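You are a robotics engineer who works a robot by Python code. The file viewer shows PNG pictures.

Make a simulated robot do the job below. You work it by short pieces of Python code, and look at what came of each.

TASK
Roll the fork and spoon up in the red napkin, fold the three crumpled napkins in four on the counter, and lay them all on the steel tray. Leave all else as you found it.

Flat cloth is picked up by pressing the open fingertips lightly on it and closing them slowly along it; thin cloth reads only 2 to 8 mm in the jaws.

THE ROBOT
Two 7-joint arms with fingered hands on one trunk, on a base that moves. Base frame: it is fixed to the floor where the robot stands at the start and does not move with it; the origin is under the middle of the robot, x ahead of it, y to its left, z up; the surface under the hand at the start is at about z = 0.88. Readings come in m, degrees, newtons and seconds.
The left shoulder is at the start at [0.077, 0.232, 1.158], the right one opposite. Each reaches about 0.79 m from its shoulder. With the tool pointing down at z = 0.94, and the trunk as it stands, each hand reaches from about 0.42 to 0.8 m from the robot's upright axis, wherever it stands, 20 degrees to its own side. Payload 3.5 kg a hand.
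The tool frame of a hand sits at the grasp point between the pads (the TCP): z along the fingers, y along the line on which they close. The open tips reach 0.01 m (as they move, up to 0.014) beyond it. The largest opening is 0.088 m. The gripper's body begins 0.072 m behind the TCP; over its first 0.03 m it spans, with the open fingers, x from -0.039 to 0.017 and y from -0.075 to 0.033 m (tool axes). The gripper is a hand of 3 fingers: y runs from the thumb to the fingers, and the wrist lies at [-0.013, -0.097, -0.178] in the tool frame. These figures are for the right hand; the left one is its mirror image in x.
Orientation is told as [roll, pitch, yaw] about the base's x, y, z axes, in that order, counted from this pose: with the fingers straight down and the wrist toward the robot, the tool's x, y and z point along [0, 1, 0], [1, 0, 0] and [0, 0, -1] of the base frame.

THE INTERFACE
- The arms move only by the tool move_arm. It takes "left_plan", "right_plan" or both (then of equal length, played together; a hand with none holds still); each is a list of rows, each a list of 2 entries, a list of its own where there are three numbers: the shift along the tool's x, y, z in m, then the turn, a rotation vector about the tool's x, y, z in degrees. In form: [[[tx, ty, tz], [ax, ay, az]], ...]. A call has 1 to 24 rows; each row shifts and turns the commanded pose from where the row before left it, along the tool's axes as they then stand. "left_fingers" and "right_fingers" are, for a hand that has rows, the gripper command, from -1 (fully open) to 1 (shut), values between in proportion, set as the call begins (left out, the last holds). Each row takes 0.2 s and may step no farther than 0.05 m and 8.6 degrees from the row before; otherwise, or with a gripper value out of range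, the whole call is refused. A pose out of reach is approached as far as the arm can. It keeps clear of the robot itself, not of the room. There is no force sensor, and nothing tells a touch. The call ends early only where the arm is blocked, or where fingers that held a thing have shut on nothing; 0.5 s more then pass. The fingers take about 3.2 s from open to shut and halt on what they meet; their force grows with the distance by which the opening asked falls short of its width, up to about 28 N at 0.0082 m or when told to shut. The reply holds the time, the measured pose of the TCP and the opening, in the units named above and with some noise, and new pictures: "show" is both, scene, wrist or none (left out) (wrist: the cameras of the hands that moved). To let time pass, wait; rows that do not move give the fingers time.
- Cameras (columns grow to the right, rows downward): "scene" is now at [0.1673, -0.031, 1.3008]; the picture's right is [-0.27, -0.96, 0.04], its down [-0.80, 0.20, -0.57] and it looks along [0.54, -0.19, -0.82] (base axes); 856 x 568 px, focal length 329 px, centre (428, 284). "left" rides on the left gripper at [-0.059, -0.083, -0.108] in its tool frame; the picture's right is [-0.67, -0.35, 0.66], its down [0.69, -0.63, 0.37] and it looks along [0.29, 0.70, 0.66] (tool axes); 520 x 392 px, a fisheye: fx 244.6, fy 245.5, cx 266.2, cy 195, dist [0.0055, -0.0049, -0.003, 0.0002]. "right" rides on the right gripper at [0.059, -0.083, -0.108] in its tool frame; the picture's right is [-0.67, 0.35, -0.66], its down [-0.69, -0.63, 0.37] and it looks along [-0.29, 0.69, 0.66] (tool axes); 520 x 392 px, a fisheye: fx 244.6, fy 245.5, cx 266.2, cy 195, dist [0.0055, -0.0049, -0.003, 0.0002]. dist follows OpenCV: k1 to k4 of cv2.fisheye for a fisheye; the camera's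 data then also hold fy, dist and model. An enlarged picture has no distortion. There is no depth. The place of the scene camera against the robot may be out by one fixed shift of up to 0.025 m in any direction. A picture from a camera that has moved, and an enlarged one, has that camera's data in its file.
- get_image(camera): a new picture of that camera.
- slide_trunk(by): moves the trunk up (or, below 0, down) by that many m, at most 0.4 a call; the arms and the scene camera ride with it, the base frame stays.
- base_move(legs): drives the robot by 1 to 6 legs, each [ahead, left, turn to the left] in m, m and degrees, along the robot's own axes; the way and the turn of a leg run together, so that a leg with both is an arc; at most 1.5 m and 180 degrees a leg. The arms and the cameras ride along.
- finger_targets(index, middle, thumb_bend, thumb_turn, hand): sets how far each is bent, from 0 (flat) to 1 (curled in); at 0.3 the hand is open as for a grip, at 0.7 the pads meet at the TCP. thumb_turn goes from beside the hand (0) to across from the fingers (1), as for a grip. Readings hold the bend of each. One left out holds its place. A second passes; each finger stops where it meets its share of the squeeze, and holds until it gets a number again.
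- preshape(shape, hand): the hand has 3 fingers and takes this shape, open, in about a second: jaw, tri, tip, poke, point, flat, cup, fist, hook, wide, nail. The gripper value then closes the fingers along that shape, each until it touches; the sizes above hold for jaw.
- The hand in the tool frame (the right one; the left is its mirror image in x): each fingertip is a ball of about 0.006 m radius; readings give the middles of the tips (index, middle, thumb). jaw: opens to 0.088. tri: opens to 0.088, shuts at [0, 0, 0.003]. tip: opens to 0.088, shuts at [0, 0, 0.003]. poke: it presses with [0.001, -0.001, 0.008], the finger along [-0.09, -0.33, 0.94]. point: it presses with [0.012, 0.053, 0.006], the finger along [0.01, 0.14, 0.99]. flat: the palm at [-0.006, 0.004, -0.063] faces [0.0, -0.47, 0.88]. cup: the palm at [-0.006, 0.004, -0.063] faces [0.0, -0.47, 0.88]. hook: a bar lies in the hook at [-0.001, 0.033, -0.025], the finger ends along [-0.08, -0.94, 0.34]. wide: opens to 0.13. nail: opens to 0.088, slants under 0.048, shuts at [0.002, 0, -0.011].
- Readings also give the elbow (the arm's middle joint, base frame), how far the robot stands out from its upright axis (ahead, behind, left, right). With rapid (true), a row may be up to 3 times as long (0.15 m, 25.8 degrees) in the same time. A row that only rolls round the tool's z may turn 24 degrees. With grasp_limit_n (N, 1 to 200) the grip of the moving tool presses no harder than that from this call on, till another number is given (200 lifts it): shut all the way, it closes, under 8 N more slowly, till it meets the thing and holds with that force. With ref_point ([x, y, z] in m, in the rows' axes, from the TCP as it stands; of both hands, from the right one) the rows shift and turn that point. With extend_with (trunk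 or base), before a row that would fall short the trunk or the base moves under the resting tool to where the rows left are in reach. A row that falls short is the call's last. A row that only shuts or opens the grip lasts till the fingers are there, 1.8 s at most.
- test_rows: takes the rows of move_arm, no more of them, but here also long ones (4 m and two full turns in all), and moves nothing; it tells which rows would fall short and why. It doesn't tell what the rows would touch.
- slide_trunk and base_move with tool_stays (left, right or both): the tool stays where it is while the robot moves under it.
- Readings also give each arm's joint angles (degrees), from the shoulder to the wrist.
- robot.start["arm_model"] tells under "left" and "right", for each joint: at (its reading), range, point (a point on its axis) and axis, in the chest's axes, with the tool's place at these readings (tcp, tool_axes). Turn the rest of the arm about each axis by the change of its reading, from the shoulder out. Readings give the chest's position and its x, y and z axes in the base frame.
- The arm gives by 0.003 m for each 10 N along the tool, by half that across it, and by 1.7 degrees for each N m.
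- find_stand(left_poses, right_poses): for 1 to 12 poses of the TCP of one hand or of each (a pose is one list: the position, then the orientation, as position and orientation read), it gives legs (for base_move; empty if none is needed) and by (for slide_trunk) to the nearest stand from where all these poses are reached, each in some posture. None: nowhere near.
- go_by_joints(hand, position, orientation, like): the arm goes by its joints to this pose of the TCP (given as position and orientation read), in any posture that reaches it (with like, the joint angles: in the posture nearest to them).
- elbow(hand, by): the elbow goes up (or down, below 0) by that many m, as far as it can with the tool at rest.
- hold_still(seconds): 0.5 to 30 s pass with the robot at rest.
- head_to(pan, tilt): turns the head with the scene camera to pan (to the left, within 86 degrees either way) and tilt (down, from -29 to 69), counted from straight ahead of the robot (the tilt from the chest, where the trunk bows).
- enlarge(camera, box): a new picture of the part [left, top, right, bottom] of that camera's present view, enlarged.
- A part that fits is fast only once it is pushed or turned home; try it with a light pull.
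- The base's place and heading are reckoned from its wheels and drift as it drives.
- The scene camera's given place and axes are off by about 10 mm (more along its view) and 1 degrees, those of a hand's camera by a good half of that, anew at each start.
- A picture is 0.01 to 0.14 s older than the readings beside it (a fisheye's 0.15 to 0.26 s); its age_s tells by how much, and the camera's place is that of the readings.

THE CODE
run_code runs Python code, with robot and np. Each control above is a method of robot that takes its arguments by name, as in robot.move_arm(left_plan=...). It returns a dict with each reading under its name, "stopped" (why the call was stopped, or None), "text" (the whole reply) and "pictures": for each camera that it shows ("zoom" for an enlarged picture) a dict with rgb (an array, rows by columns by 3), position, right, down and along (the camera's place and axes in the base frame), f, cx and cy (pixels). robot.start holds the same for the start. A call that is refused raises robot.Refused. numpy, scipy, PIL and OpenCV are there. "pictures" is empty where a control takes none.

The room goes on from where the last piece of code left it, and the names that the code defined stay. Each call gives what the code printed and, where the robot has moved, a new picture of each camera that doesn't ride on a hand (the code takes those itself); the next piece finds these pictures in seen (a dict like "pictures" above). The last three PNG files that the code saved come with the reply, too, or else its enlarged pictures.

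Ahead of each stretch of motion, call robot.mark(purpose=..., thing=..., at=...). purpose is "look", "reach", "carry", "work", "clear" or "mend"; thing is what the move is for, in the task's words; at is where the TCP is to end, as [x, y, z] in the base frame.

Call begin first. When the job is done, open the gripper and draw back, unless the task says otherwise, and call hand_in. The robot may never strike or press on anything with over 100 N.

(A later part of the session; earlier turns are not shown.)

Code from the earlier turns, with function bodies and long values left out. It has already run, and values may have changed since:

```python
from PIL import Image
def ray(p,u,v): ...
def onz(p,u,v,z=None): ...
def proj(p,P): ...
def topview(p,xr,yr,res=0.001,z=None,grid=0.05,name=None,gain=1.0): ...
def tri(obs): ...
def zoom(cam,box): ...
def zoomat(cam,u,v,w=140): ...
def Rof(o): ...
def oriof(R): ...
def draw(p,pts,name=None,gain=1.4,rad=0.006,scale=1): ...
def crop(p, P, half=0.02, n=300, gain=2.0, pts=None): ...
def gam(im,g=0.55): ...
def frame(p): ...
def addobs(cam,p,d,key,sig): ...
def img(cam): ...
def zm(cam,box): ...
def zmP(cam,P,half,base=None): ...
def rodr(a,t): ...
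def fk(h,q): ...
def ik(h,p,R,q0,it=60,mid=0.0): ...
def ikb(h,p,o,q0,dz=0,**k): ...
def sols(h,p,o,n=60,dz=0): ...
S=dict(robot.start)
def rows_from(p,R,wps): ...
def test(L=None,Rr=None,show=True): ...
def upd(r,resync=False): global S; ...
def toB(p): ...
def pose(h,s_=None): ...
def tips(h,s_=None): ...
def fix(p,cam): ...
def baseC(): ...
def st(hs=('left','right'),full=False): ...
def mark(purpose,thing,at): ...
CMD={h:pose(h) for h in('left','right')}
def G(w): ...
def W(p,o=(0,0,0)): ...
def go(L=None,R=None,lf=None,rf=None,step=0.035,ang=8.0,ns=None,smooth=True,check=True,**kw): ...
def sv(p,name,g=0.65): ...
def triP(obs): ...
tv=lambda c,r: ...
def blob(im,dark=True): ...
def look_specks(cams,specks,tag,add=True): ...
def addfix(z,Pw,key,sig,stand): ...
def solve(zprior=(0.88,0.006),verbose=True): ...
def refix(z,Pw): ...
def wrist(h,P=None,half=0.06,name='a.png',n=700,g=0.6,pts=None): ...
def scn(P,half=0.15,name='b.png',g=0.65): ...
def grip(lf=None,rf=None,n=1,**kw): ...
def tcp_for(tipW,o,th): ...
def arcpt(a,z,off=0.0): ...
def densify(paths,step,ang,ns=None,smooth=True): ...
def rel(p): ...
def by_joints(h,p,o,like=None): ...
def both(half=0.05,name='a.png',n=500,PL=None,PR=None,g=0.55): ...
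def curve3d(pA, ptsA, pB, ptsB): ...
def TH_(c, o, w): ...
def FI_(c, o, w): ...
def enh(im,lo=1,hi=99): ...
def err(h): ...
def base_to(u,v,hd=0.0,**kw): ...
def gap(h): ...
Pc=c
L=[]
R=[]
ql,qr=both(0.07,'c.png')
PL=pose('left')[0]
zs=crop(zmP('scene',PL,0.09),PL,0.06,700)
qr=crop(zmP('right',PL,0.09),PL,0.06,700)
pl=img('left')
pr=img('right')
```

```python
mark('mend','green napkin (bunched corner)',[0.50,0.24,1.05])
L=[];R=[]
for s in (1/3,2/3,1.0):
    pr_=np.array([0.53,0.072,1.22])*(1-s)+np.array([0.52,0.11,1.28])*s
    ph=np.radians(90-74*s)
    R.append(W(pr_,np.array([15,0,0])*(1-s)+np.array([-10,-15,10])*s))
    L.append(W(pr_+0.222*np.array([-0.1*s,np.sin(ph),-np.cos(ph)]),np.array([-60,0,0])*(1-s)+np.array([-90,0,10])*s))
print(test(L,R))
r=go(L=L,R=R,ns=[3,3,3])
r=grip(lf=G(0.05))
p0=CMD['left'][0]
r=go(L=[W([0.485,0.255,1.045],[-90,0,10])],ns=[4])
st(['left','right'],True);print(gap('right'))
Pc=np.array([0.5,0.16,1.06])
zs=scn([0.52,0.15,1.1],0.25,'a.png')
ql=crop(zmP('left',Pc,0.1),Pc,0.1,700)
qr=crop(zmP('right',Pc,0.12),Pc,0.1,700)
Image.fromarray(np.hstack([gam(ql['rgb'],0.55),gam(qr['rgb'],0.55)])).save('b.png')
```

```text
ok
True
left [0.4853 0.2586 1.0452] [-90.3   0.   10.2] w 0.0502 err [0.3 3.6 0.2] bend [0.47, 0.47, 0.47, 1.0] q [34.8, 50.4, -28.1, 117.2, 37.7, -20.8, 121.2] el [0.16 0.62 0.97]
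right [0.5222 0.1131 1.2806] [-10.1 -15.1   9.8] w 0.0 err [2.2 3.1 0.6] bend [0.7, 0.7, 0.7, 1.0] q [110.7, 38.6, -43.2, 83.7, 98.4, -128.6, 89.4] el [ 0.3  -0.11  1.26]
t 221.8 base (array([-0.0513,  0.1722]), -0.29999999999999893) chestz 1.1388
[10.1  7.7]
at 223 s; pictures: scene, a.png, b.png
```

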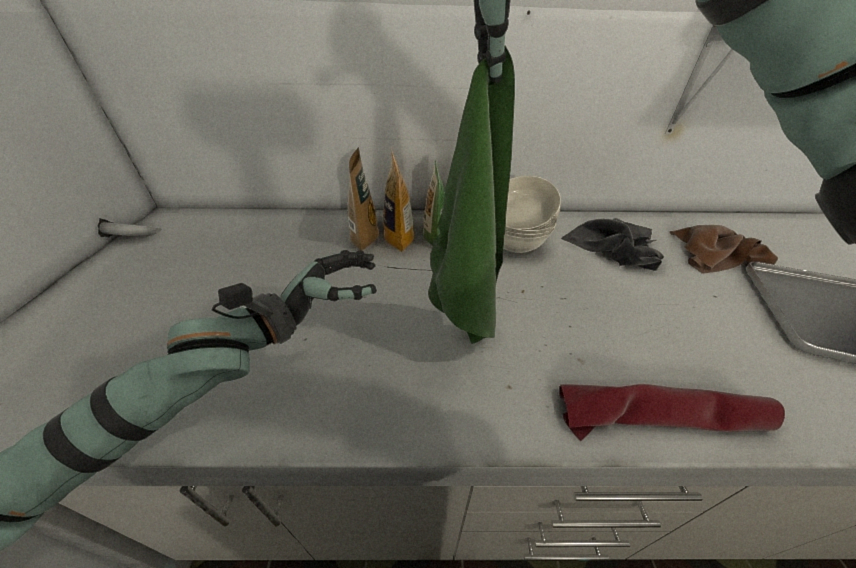

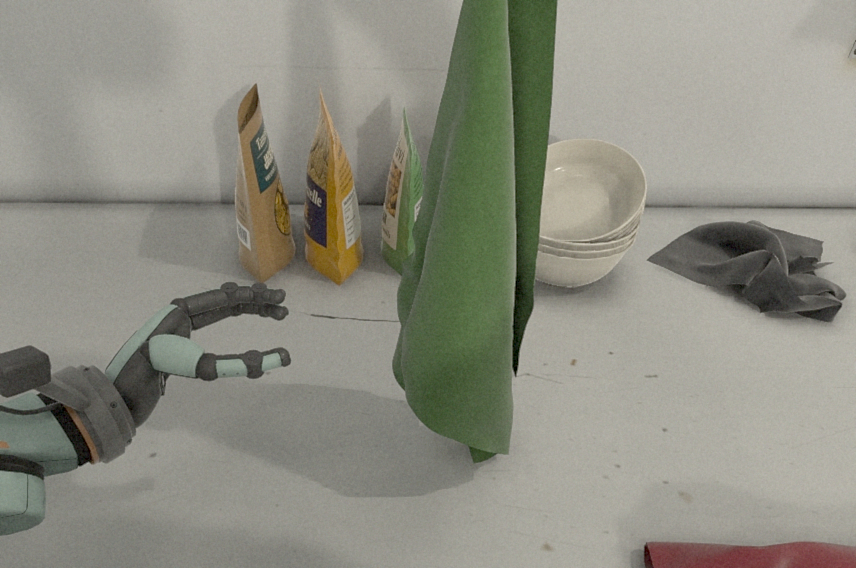

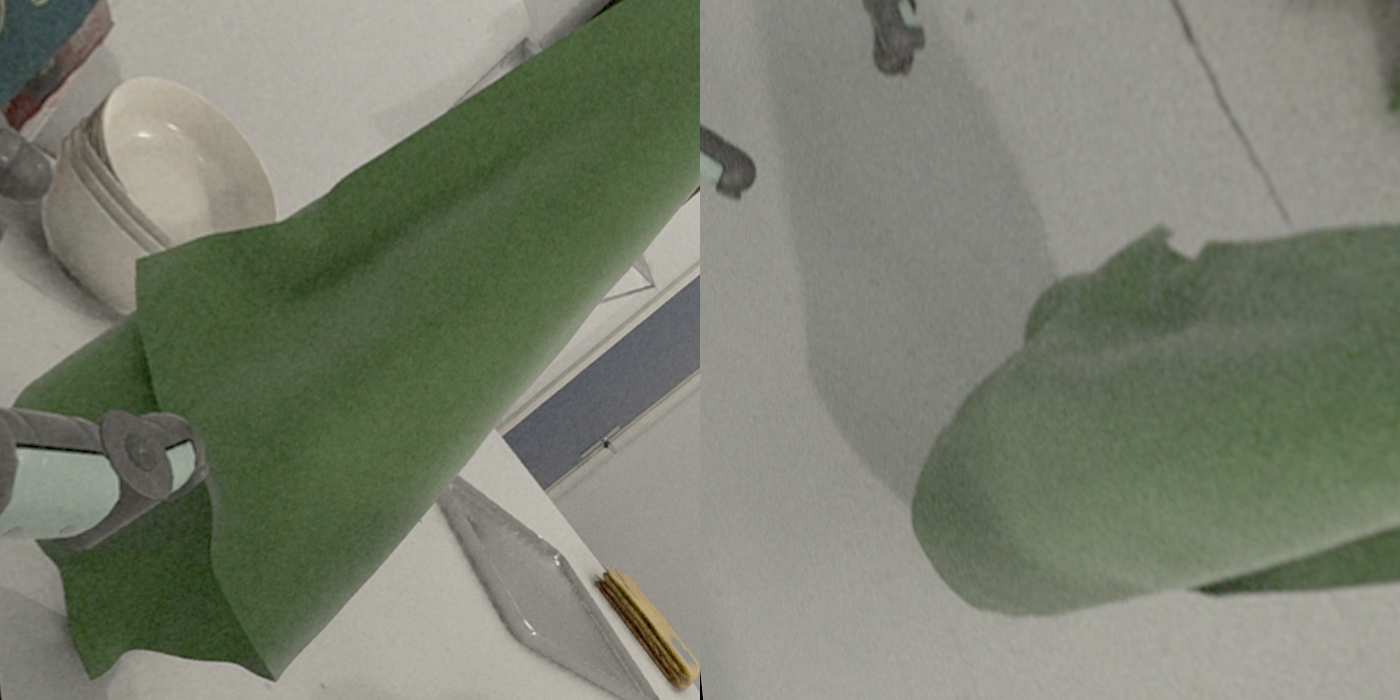

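```python
print(tri([(ql,137,260),(qr,463,225)]))
eL=[(137,260),(180,245),(230,230),(280,222),(320,198),(380,162)]
eR=[(463,225),(470,248),(495,258),(505,243),(580,232),(700,225)]
print(curve3d(ql,eL,qr,eR))
bL=[(137,260),(137,310),(150,370),(160,410),(210,500),(212,560),(245,640),(275,680)]
bR=[(463,225),(425,248),(395,272),(355,277),(328,315),(322,348),(250,410),(213,500),(225,560),(280,608)]
print(curve3d(ql,bL,qr,bR))
for y in (40,60,75,90):
    print(y,test(None,[W([0.52,0.10,1.28],[-10,-15,y])]))
```

```text
(array([0.5725, 0.1725, 1.0213]), array([0.0002, 0.0002]))
[[0.5878 0.1584 1.0146 0.    ]
 [0.564  0.1725 1.037  0.    ]
 [0.5549 0.1711 1.0532 0.    ]
 [0.5465 0.1672 1.0668 0.    ]
 [0.5396 0.1704 1.0814 0.    ]
 [0.5406 0.1621 1.1012 0.    ]]
[[0.5725 0.1725 1.0213 0.0004]
 [0.5571 0.1724 1.0128 0.0002]
 [0.5318 0.1765 1.0096 0.0002]
 [0.5217 0.1718 1.0039 0.    ]
 [0.4935 0.16   0.9987 0.    ]
 [0.4802 0.156  0.9882 0.0002]
 [0.4602 0.14   0.9767 0.0002]
 [0.4513 0.1178 0.9666 0.    ]]
ok
40 True
ok
60 True
ok
75 True
ok
90 True
at 223 s; pictures: scene
```

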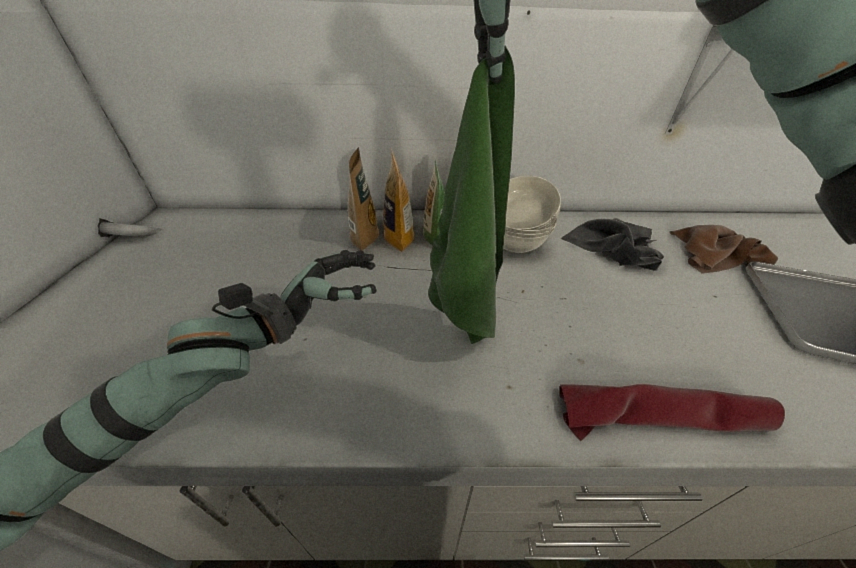

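```python
mark('reach','green napkin (second corner)',[0.49,0.14,1.04])
R=[W([0.535,0.10,1.28],[-10,-15,85])];L=[W([0.497,0.215,1.04],[-90,0,-15])]
print(test(L,R))
r=go(L=L,R=R,lf=G(0.04),ns=[11])
st(['left','right'],True);print(gap('right'))
Pc=np.array([0.49,0.15,1.04])
zs=crop(zmP('scene',Pc,0.12),Pc,0.08,700)
ql=crop(zmP('left',Pc,0.1),Pc,0.08,700)
qr=crop(zmP('right',Pc,0.1),Pc,0.08,700)
Image.fromarray(np.hstack([gam(zs['rgb'],0.55),gam(ql['rgb'],0.55)])).save('c.png');Image.fromarray(gam(qr['rgb'],0.55)).save('a.png')
```

```text
ok
True
left [0.498  0.2177 1.0391] [-89.9   0.1 -15.1] w 0.04 err [ 1.   2.7 -0.9] bend [0.52, 0.52, 0.5, 1.0] q [76.5, 62.0, -80.4, 95.4, 31.5, 28.8, 125.9] el [0.25 0.61 1.12]
right [0.5369 0.1028 1.2807] [-10.1 -15.1  84.9] w 0.0 err [1.9 2.8 0.7] bend [0.71, 0.7, 0.7, 1.0] q [102.9, 32.8, -14.5, 53.3, 127.6, -119.4, 0.1] el [ 0.32 -0.11  1.22]
t 225.3 base (array([-0.0513,  0.1722]), -0.29999999999999893) chestz 1.1388
[10.1  8.2]
at 226 s; pictures: scene, c.png, a.png
```

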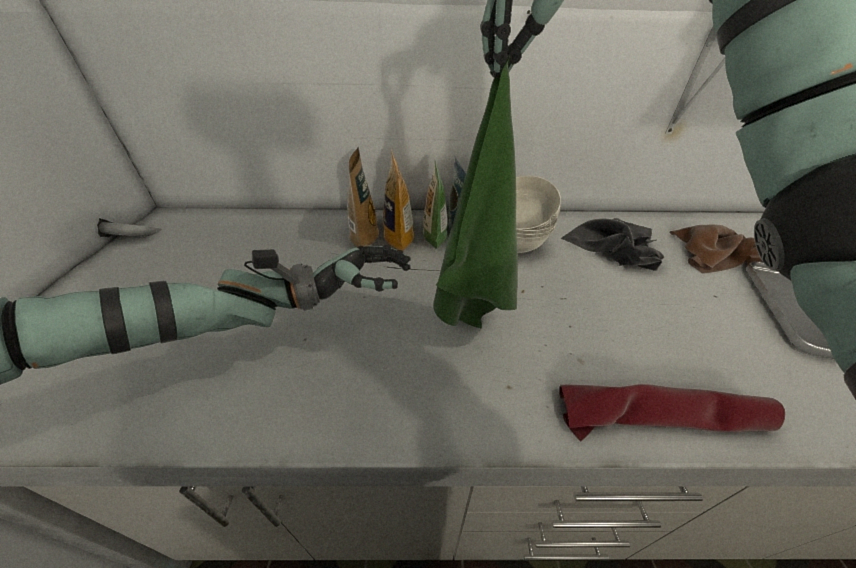

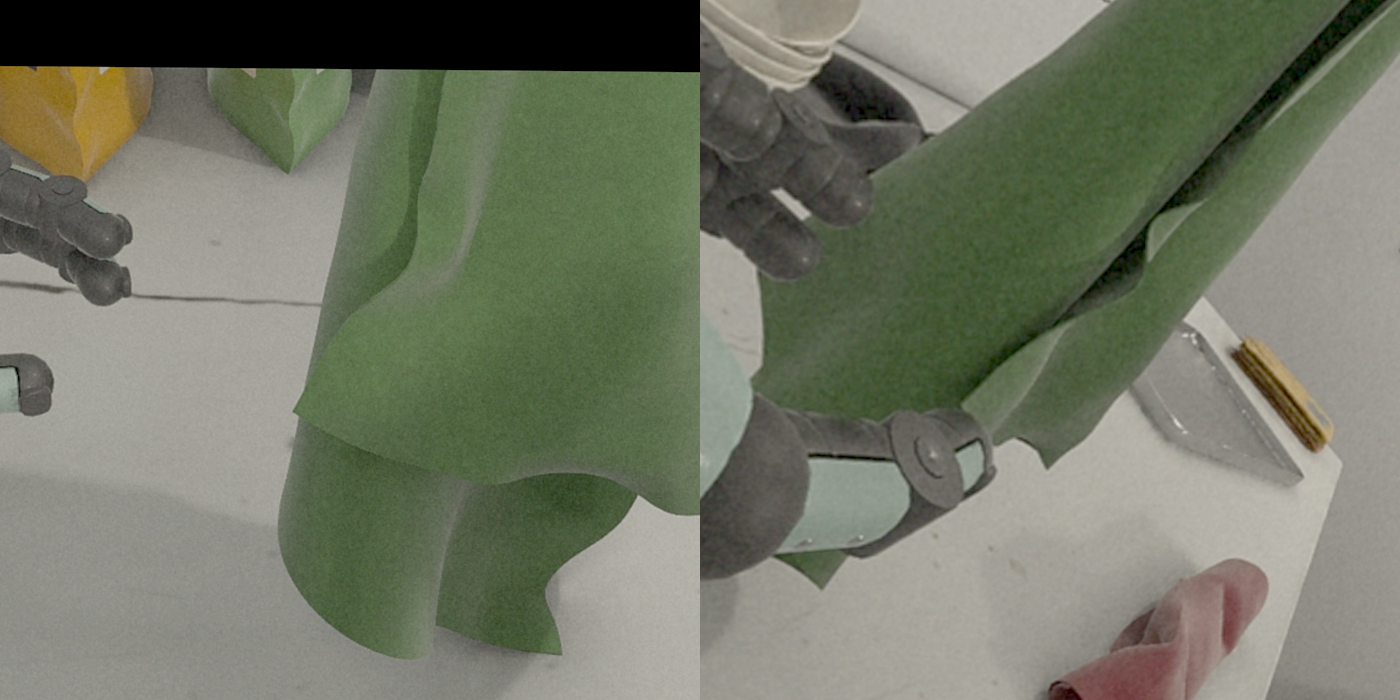

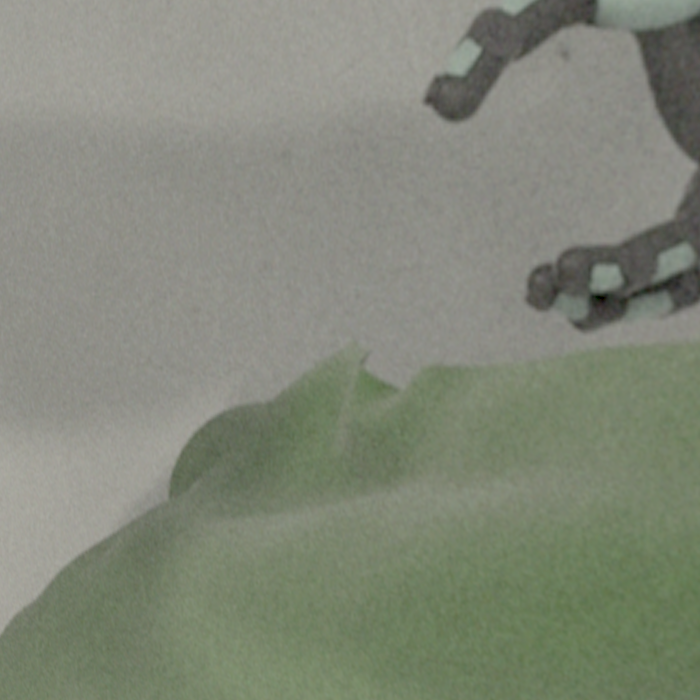

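```python
print(tri([(zs,293,411),(ql,260,405),(qr,355,340)]))
eS=[(293,411),(312,370),(340,325),(375,295),(408,265),(418,205),(435,150)]
eL=[(260,405),(290,375),(330,343),(365,320),(410,300),(440,285),(447,230),(460,212),(505,200)]
print(curve3d(zs,eS,ql,eL))
bS=[(293,411),(340,430),(400,457),(450,475),(500,485)]
bR=[(355,340),(320,365),(275,400),(240,445),(200,480),(170,498),(100,540),(0,635)]
print(curve3d(zs,bS,qr,bR))
for z in (1.05,1.035,1.02):
    print(z,'scene',[onz(zs,*a,z=z)[:2].round(3) for a in [(372,80),(345,190),(320,310),(297,420)]])
    print(z,'right',[onz(qr,*a,z=z)[:2].round(3) for a in [(430,365),(520,362),(600,350),(700,342)]])
    print(z,'left',[onz(ql,*a,z=z)[:2].round(3) for a in [(270,390),(330,335),(400,270)]])
```

```text
(array([0.4919, 0.1626, 1.0197]), array([0.0002, 0.0006, 0.0006]))
[[0.4914 0.1624 1.0203 0.    ]
 [0.4928 0.1583 1.0316 0.    ]
 [0.4928 0.1524 1.045  0.    ]
 [0.4914 0.145  1.0548 0.    ]
 [0.4906 0.1382 1.0639 0.    ]
 [0.4996 0.1361 1.0738 0.    ]
 [0.497  0.1335 1.0882 0.0032]]
[[0.4923 0.1624 1.0195 0.    ]
 [0.4899 0.1512 1.0158 0.    ]
 [0.4885 0.1367 1.0088 0.    ]
 [0.489  0.1242 1.0027 0.    ]
 [0.4867 0.1122 1.0017 0.    ]]
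1.05 scene [array([0.592, 0.141]), array([0.54, 0.15]), array([0.492, 0.157]), array([0.454, 0.163])]
1.05 right [array([0.505, 0.156]), array([0.521, 0.173]), array([0.535, 0.191]), array([0.554, 0.213])]
1.05 left [array([0.477, 0.224]), array([0.487, 0.186]), array([0.51 , 0.098])]
1.035 scene [array([0.617, 0.139]), array([0.562, 0.148]), array([0.511, 0.156]), array([0.471, 0.162])]
1.035 right [array([0.508, 0.164]), array([0.525, 0.182]), array([0.539, 0.2  ]), array([0.56 , 0.224])]
1.035 left [array([0.486, 0.189]), array([0.498, 0.14 ]), array([0.529, 0.025])]
1.02 scene [array([0.642, 0.137]), array([0.584, 0.147]), array([0.531, 0.155]), array([0.488, 0.162])]
1.02 right [array([0.511, 0.172]), array([0.529, 0.191]), array([0.544, 0.21 ]), array([0.565, 0.234])]
1.02 left [array([0.494, 0.154]), array([0.51 , 0.093]), array([ 0.548, -0.048])]
at 226 s; pictures: none, as the robot has not moved
```

```python
o=[-90,0,-3];c=np.array([0.489,0.139,1.030]);e=err('left')
r=go(L=[W(c+[0.002,0.04,0.002]-e,o),W(c-e,o)],lf=G(0.028),ns=[2,3])
ql,_=wrist('left',half=0.06,name=None,n=600);a=_
r=grip(lf=1,grasp_limit_n=15)
print(gap('left'),gap('right'))
ql,b=wrist('left',half=0.06,name=None,n=600)
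Image.fromarray(np.hstack([a,b])).save('b.png')
zs=scn(c,0.08,'c.png')
```

```text
[7.9 8.2] [10.1  8.2]
at 230 s; pictures: scene, b.png, c.png
```

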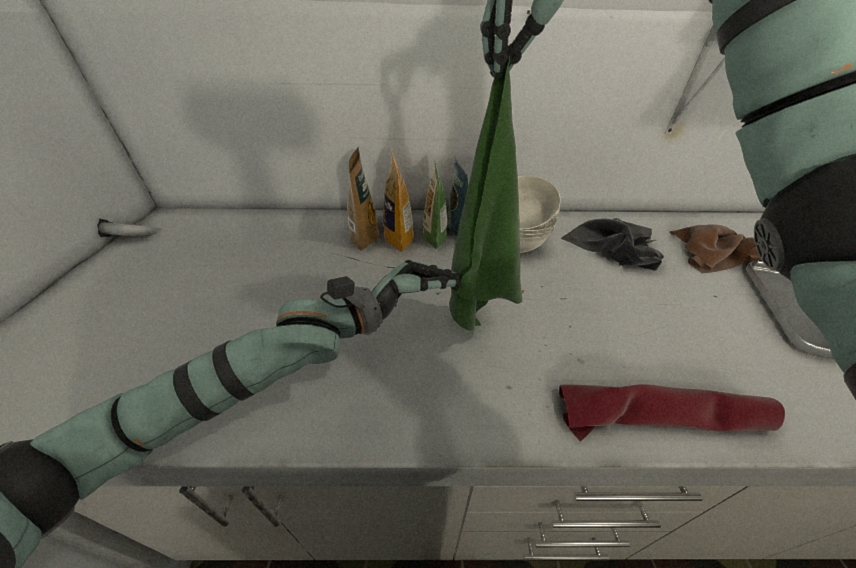

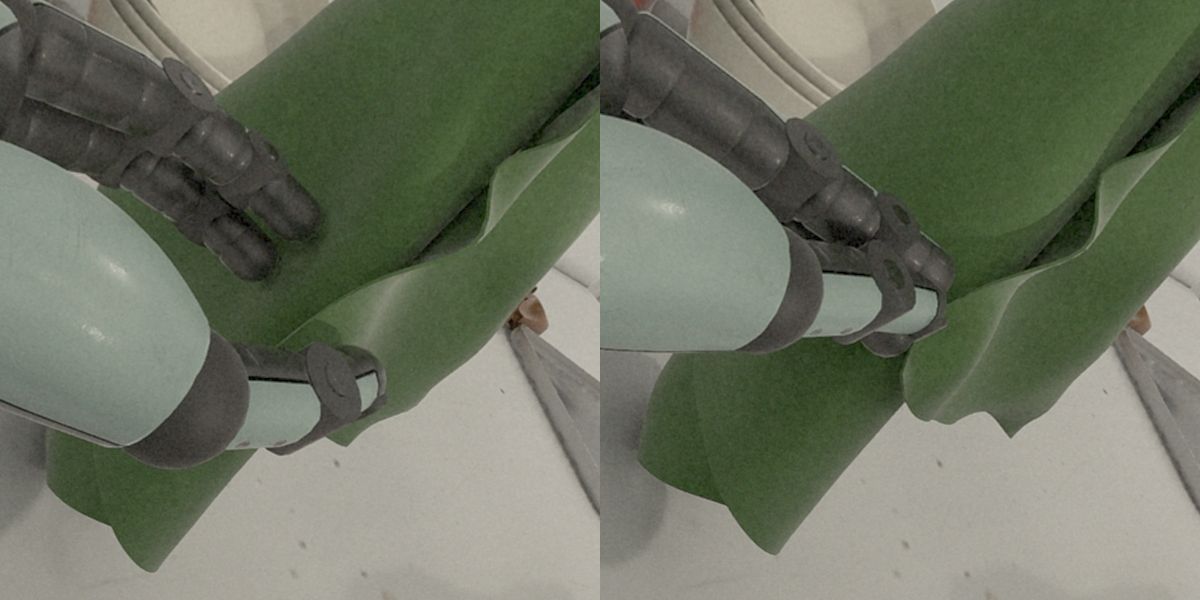

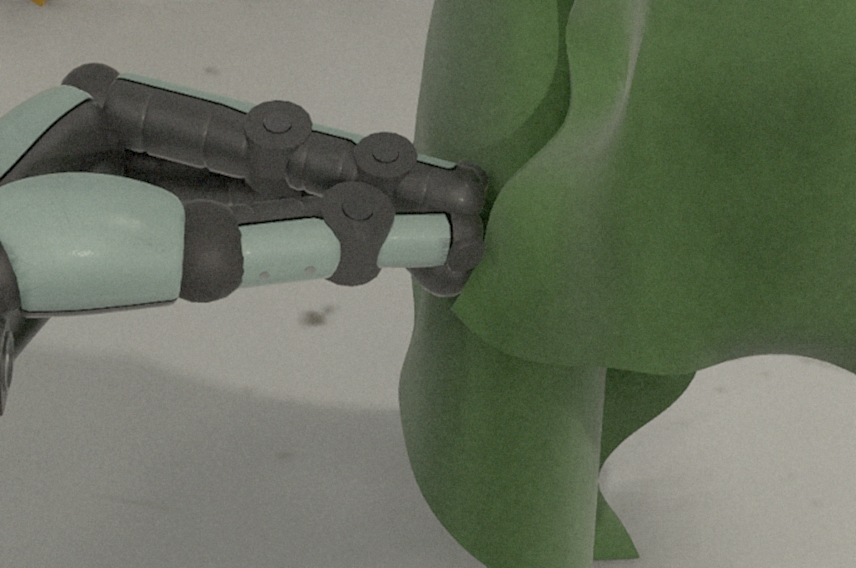

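```python
mark('mend','green napkin (second corner)',[0.485,0.139,1.03])
r=go(L=[W(c+[-0.005,0.0,0.0]-e,[-90,0,-10])],lf=G(0.03),ns=[5])
r=upd(robot.hold_still(seconds=1.0))
Pc=c
zs=crop(zmP('scene',Pc,0.1),Pc,0.06,600)
ql=crop(zmP('left',Pc,0.08),Pc,0.06,600)
qr=crop(zmP('right',Pc,0.1),Pc,0.06,600)
Image.fromarray(np.hstack([gam(zs['rgb'],0.55),gam(ql['rgb'],0.55)])).save('c.png');Image.fromarray(gam(qr['rgb'],0.55)).save('a.png')
print(tips('left'))
```

```text
[[0.5032 0.1315 1.0354]
 [0.5044 0.1319 1.021 ]
 [0.4635 0.1401 1.0302]]
at 233 s; pictures: scene, c.png, a.png
```

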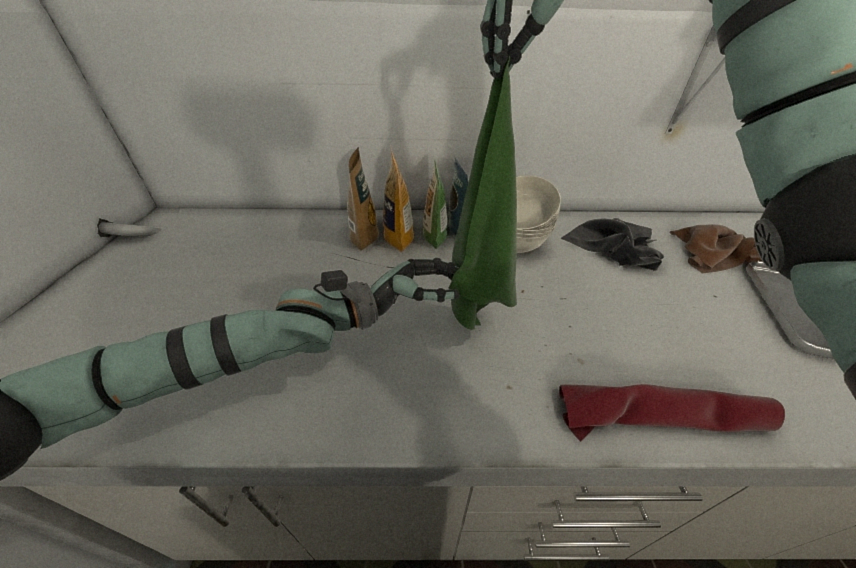

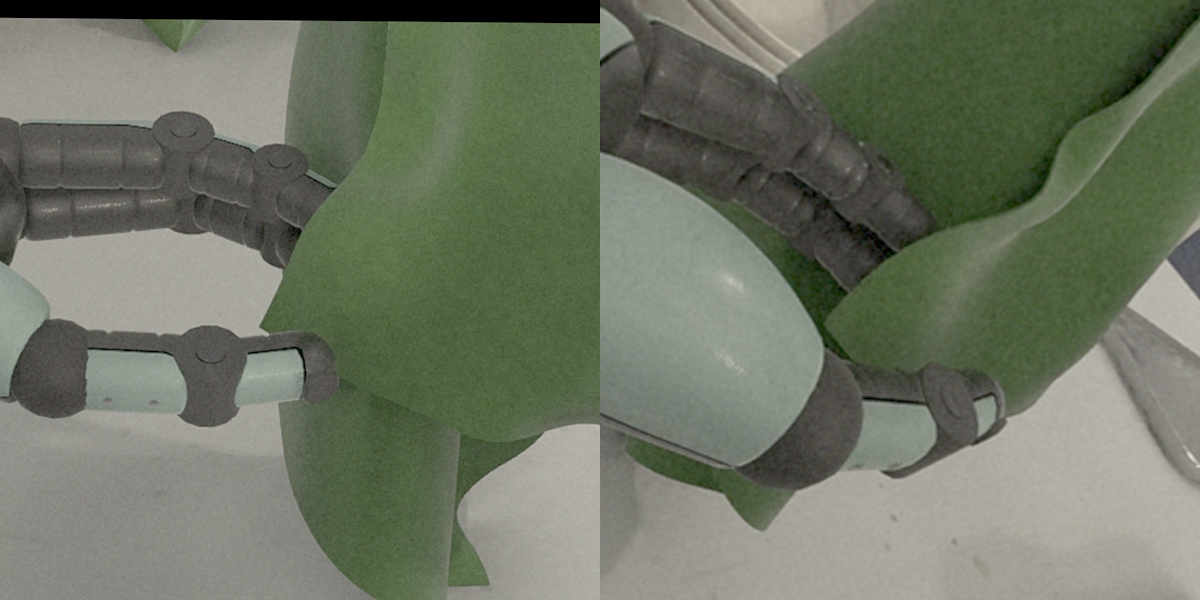

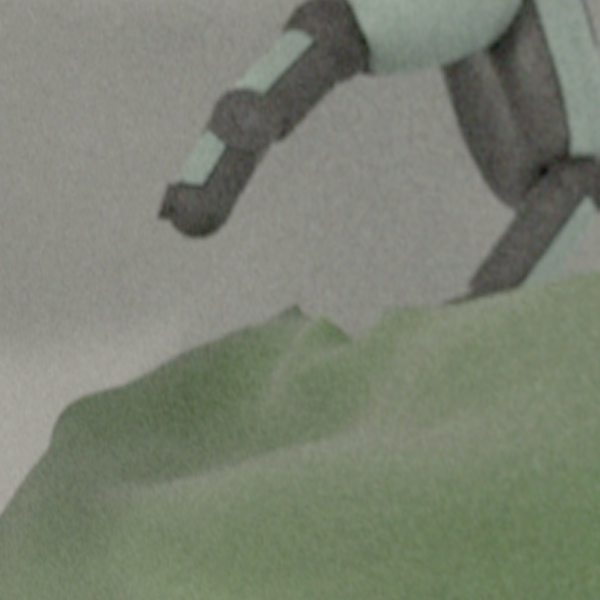

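```python
print(tri([(zs,260,328),(ql,226,322),(qr,297,305)]))
eS=[(260,328),(283,275),(305,228),(335,188),(368,150)]
eL=[(226,322),(255,288),(290,258),(335,230),(400,212),(440,190),(460,140)]
print(curve3d(zs,eS,ql,eL))
print(curve3d(zs,[(340,378),(400,405),(460,432)],qr,[(297,305),(240,332),(180,355),(125,385),(70,400),(50,440)]))
import time
time.sleep(0.5)
zs2=crop(zmP('scene',Pc,0.1),Pc,0.06,600);Image.fromarray(np.hstack([gam(zs['rgb'],0.55),gam(zs2['rgb'],0.55)])).save('b.png')
```

```text
(array([0.4927, 0.1453, 1.0169]), array([0.002 , 0.0008, 0.0023]))
[[0.493  0.1463 1.0191 0.    ]
 [0.4961 0.1421 1.0305 0.    ]
 [0.4959 0.1384 1.0429 0.    ]
 [0.4909 0.1337 1.0567 0.    ]
 [0.493  0.1278 1.0644 0.    ]]
[[0.4852 0.13   1.0126 0.    ]
 [0.4794 0.118  1.0106 0.    ]
 [0.4745 0.1059 1.0079 0.    ]]
at 233 s; pictures: b.png
```

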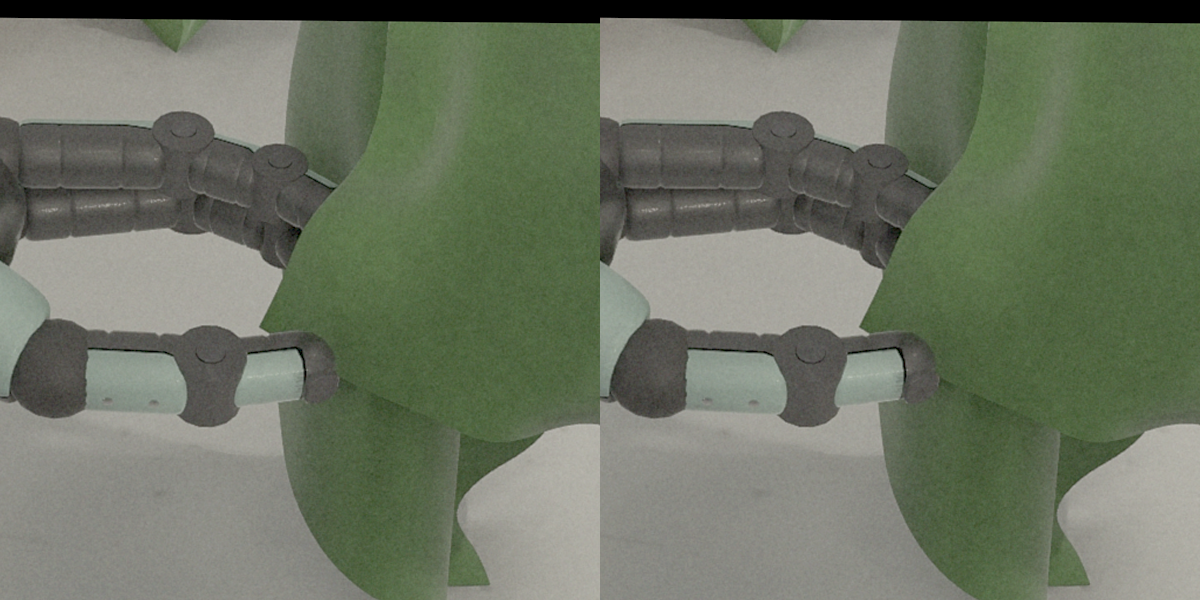

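```python
o=[-90,0,18]
Pt=FI_(np.array([0.493,0.124,1.028])-e,o,0.026)
r=go(L=[Pt],lf=G(0.026),ns=[7])
r=upd(robot.hold_still(seconds=0.6))
zs=crop(zmP('scene',Pc,0.1),Pc,0.06,600)
ql=crop(zmP('left',Pc,0.08),Pc,0.06,600)
qr=crop(zmP('right',Pc,0.1),Pc,0.06,600)
Image.fromarray(np.hstack([gam(zs['rgb'],0.55),gam(ql['rgb'],0.55)])).save('c.png');Image.fromarray(gam(qr['rgb'],0.55)).save('a.png')
print(tips('left'))
```

```text
[[0.4929 0.1229 1.033 ]
 [0.4926 0.123  1.0193]
 [0.4562 0.1112 1.028 ]]
at 235 s; pictures: scene, c.png, a.png
```

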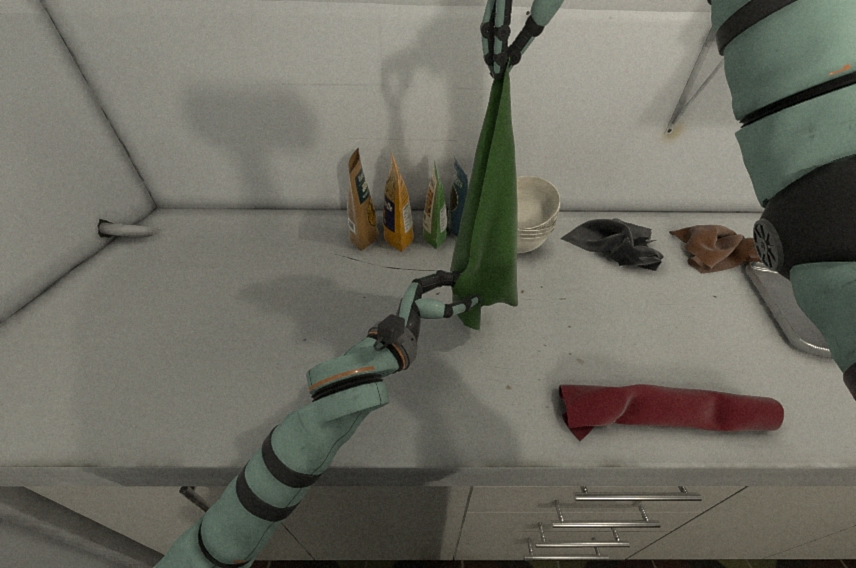

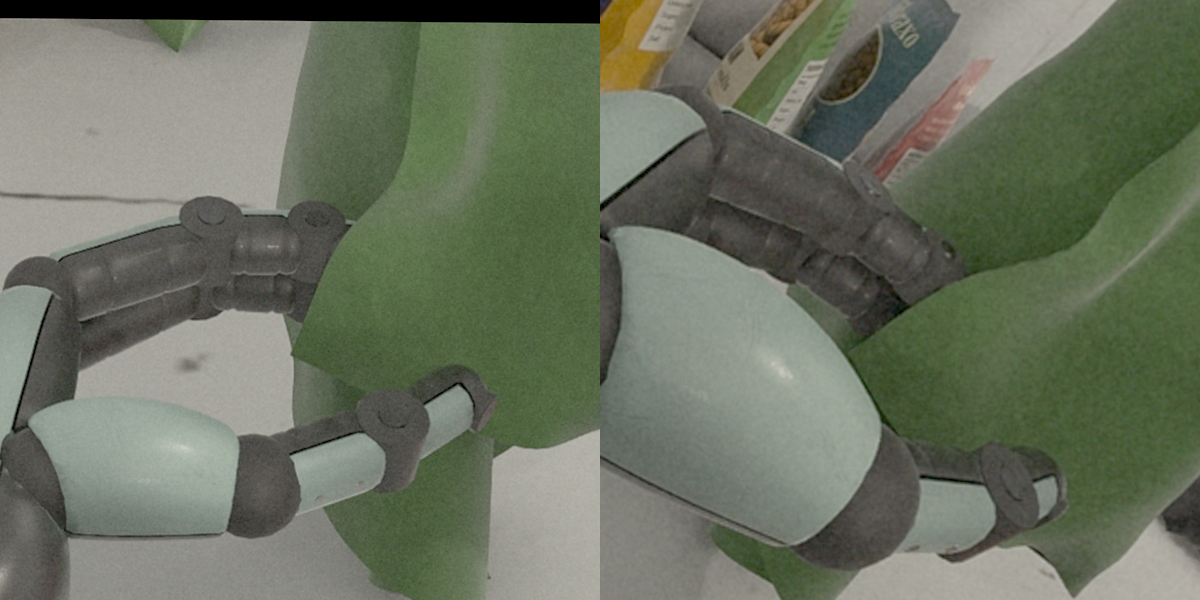

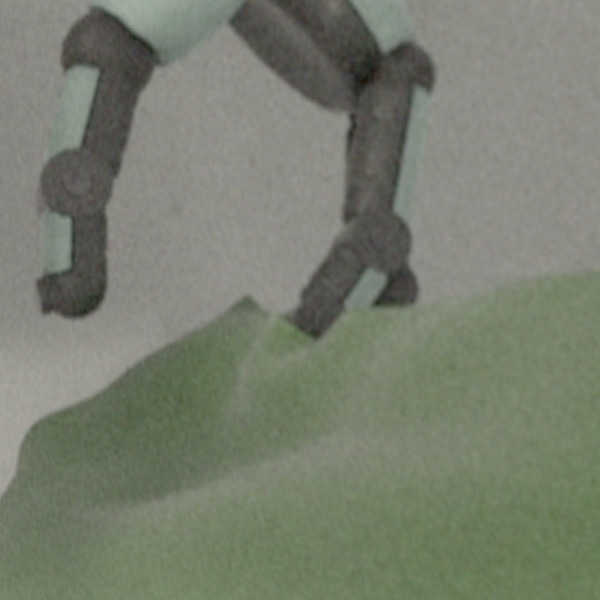

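```python
Pt=FI_(np.array([0.492,0.121,1.028])-e,o,0.0)
r=go(L=[Pt],lf=1,ns=[5],smooth=False,grasp_limit_n=15)
r=grip(lf=1)
print(gap('left'),gap('right'))
zs=crop(zmP('scene',Pc,0.1),Pc,0.06,600)
ql=crop(zmP('left',Pc,0.08),Pc,0.06,600)
Image.fromarray(np.hstack([gam(zs['rgb'],0.55),gam(ql['rgb'],0.55)])).save('b.png')
```

```text
[11.6 13.1] [10.1  8.2]
at 238 s; pictures: scene, b.png
```

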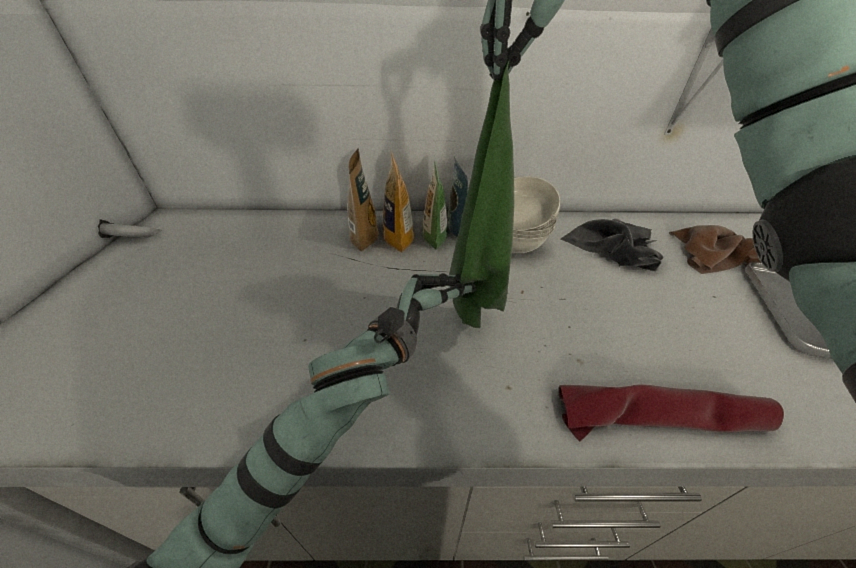

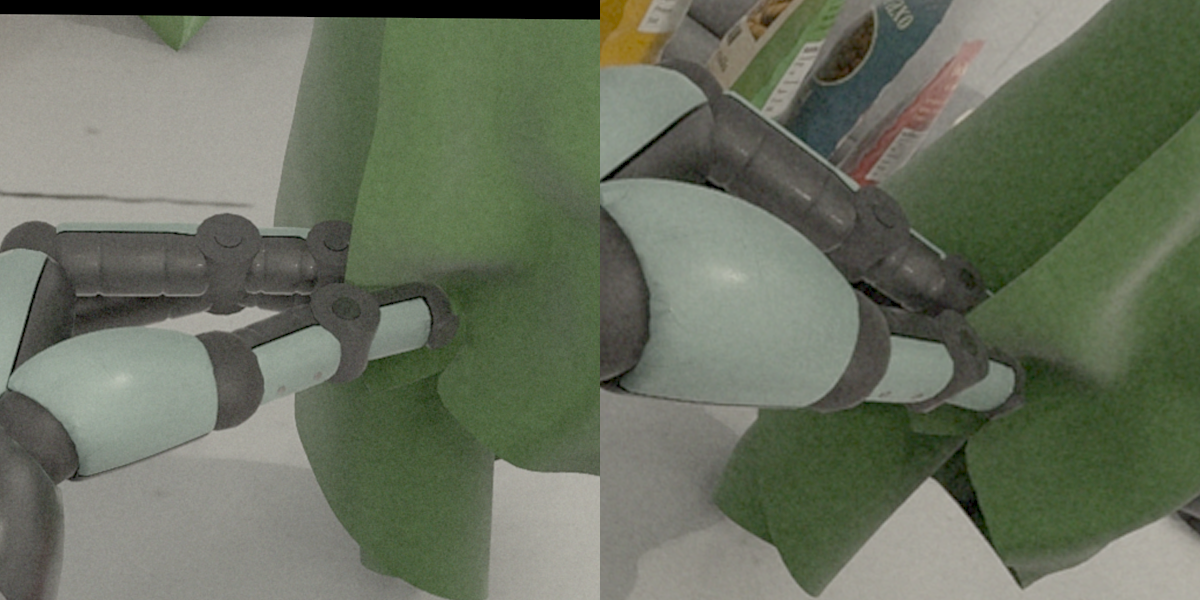

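```python
mark('work','green napkin (spread out)',[0.60,0.315,1.2])
L=[];R=[]
pr0=CMD['right'][0].copy()
for s in (0.25,0.5,0.75,1.0):
    pr_=pr0*(1-s)+np.array([0.60,0.065,1.21])*s
    ph=np.radians(5+85*s)
    R.append(W(pr_,np.array([-10,-15,85])*(1-s)+np.array([12,0,0])*s))
    d=np.array([-0.19*(1-s),np.sin(ph),-np.cos(ph)]);d/=np.linalg.norm(d)
    L.append(W(pr_+0.25*d,np.array([-90,0,18])*(1-s)+np.array([-15,0,0])*s))
print(test(L,R))
r=go(L=L,R=R,ns=[4,4,4,4])
st(['left','right'],True);print(gap('left'),gap('right'))
scn([0.6,0.18,1.08],0.3,'b.png')
pl=img('left');pr=img('right')
Image.fromarray(gam(np.hstack([pl['rgb'],pr['rgb']]),0.6)).resize((1560,588),Image.LANCZOS).save('c.png')
```

```text
ok
True
left [0.6002 0.318  1.2094] [-15.2  -0.1   0.2] w 0.0 err [ 0.2  3.  -0.6] bend [0.7, 0.7, 0.32, 1.0] q [101.9, 48.5, -45.6, 66.0, 105.6, -103.0, 75.4] el [0.3  0.51 1.23]
right [0.6014 0.0675 1.2104] [11.7 -0.1  0.1] w 0.0 err [1.4 2.5 0.4] bend [0.71, 0.7, 0.7, 1.0] q [101.9, 37.6, -36.9, 61.7, 97.4, -112.6, 78.7] el [ 0.31 -0.12  1.22]
t 242.3 base (array([-0.0513,  0.1722]), -0.29999999999999893) chestz 1.1394
[ 9.7 11.9] [10.3  7.8]
at 243 s; pictures: scene, b.png, c.png
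```

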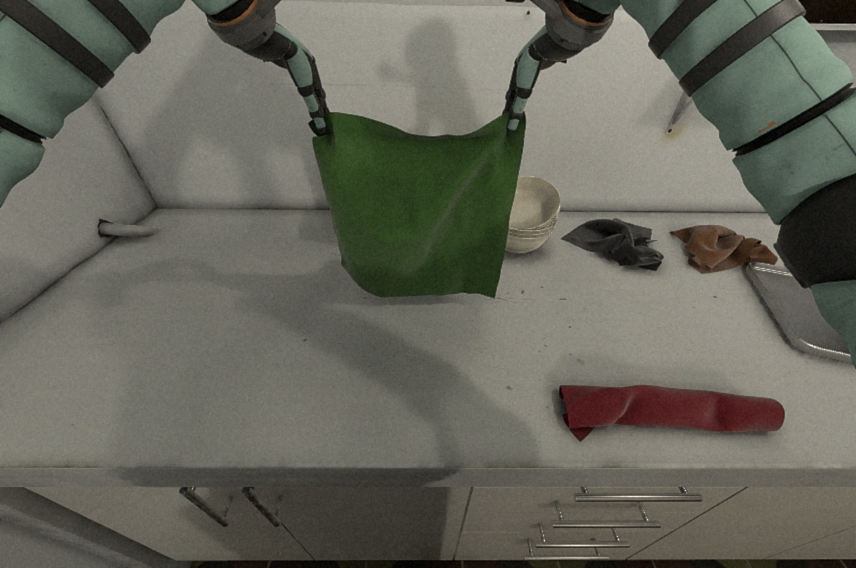

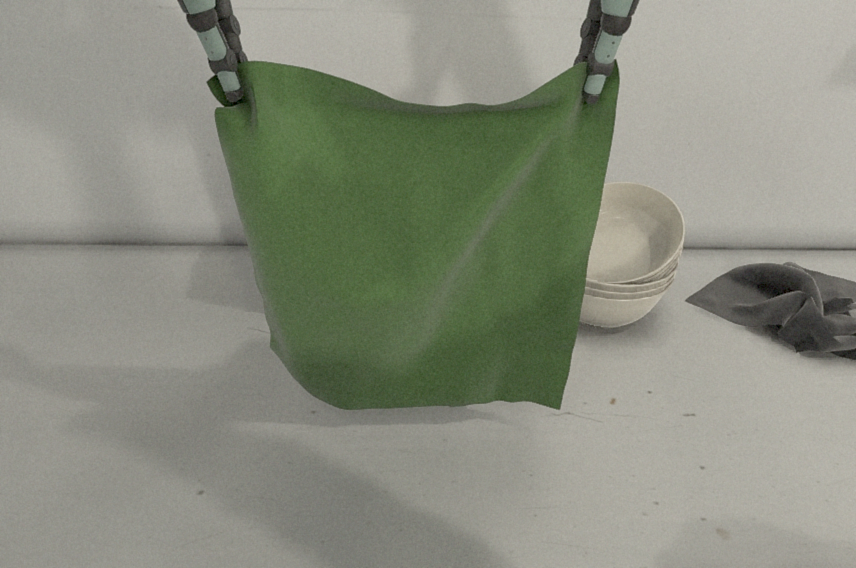

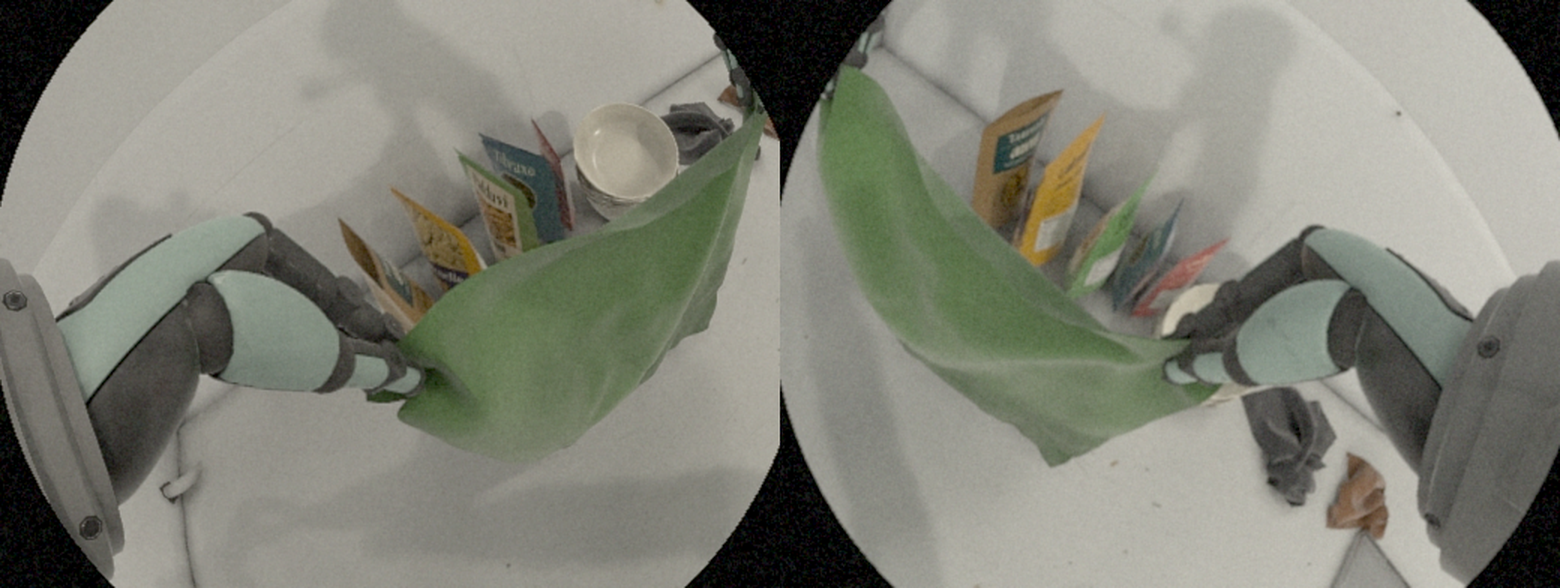

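```python
mark('work','green napkin (lay flat)',[0.37,0.32,0.98])
path=[(0.62,1.18,0),(0.55,1.115,0),(0.46,1.04,0),(0.37,0.98,8)]
L=[W([u,0.318,z],[-25,p,0]) for u,z,p in path];R=[W([u,0.063,z],[15,p,0]) for u,z,p in path]
fold=[(0.42,1.01,20),(0.49,0.97,35),(0.535,0.91,42)]
L2=[W([u,0.318,z],[-25,p,0]) for u,z,p in fold];R2=[W([u,0.063,z],[15,p,0]) for u,z,p in fold]
print(test(L+L2,R+R2))
r=go(L=L,R=R,ns=[2,3,4,4])
st(['left','right'],True);print(gap('left'),gap('right'))
z=scn([0.47,0.19,0.9],0.25,'b.png')
pl=img('left');pr=img('right')
Image.fromarray(gam(np.hstack([pl['rgb'],pr['rgb']]),0.6)).resize((1560,588),Image.LANCZOS).save('c.png')
```

```text
ok
True
left [0.3701 0.3204 0.9793] [-25.    8.2   0.3] w 0.0 err [ 0.1  2.4 -0.7] bend [0.7, 0.7, 0.32, 1.0] q [58.0, 76.4, -42.3, 136.4, 89.0, -79.2, 108.3] el [0.18 0.67 1.12]
right [0.3719 0.0644 0.9797] [14.7  8.  -0.1] w 0.0 err [ 1.9  1.4 -0.3] bend [0.7, 0.7, 0.7, 1.0] q [65.3, 58.2, -43.7, 133.6, 95.5, -109.2, 121.7] el [ 0.24 -0.26  1.08]
t 247.0 base (array([-0.0513,  0.1722]), -0.29999999999999893) chestz 1.1389
[ 9.7 11.9] [10.3  7.7]
at 247 s; pictures: scene, b.png, c.png
```

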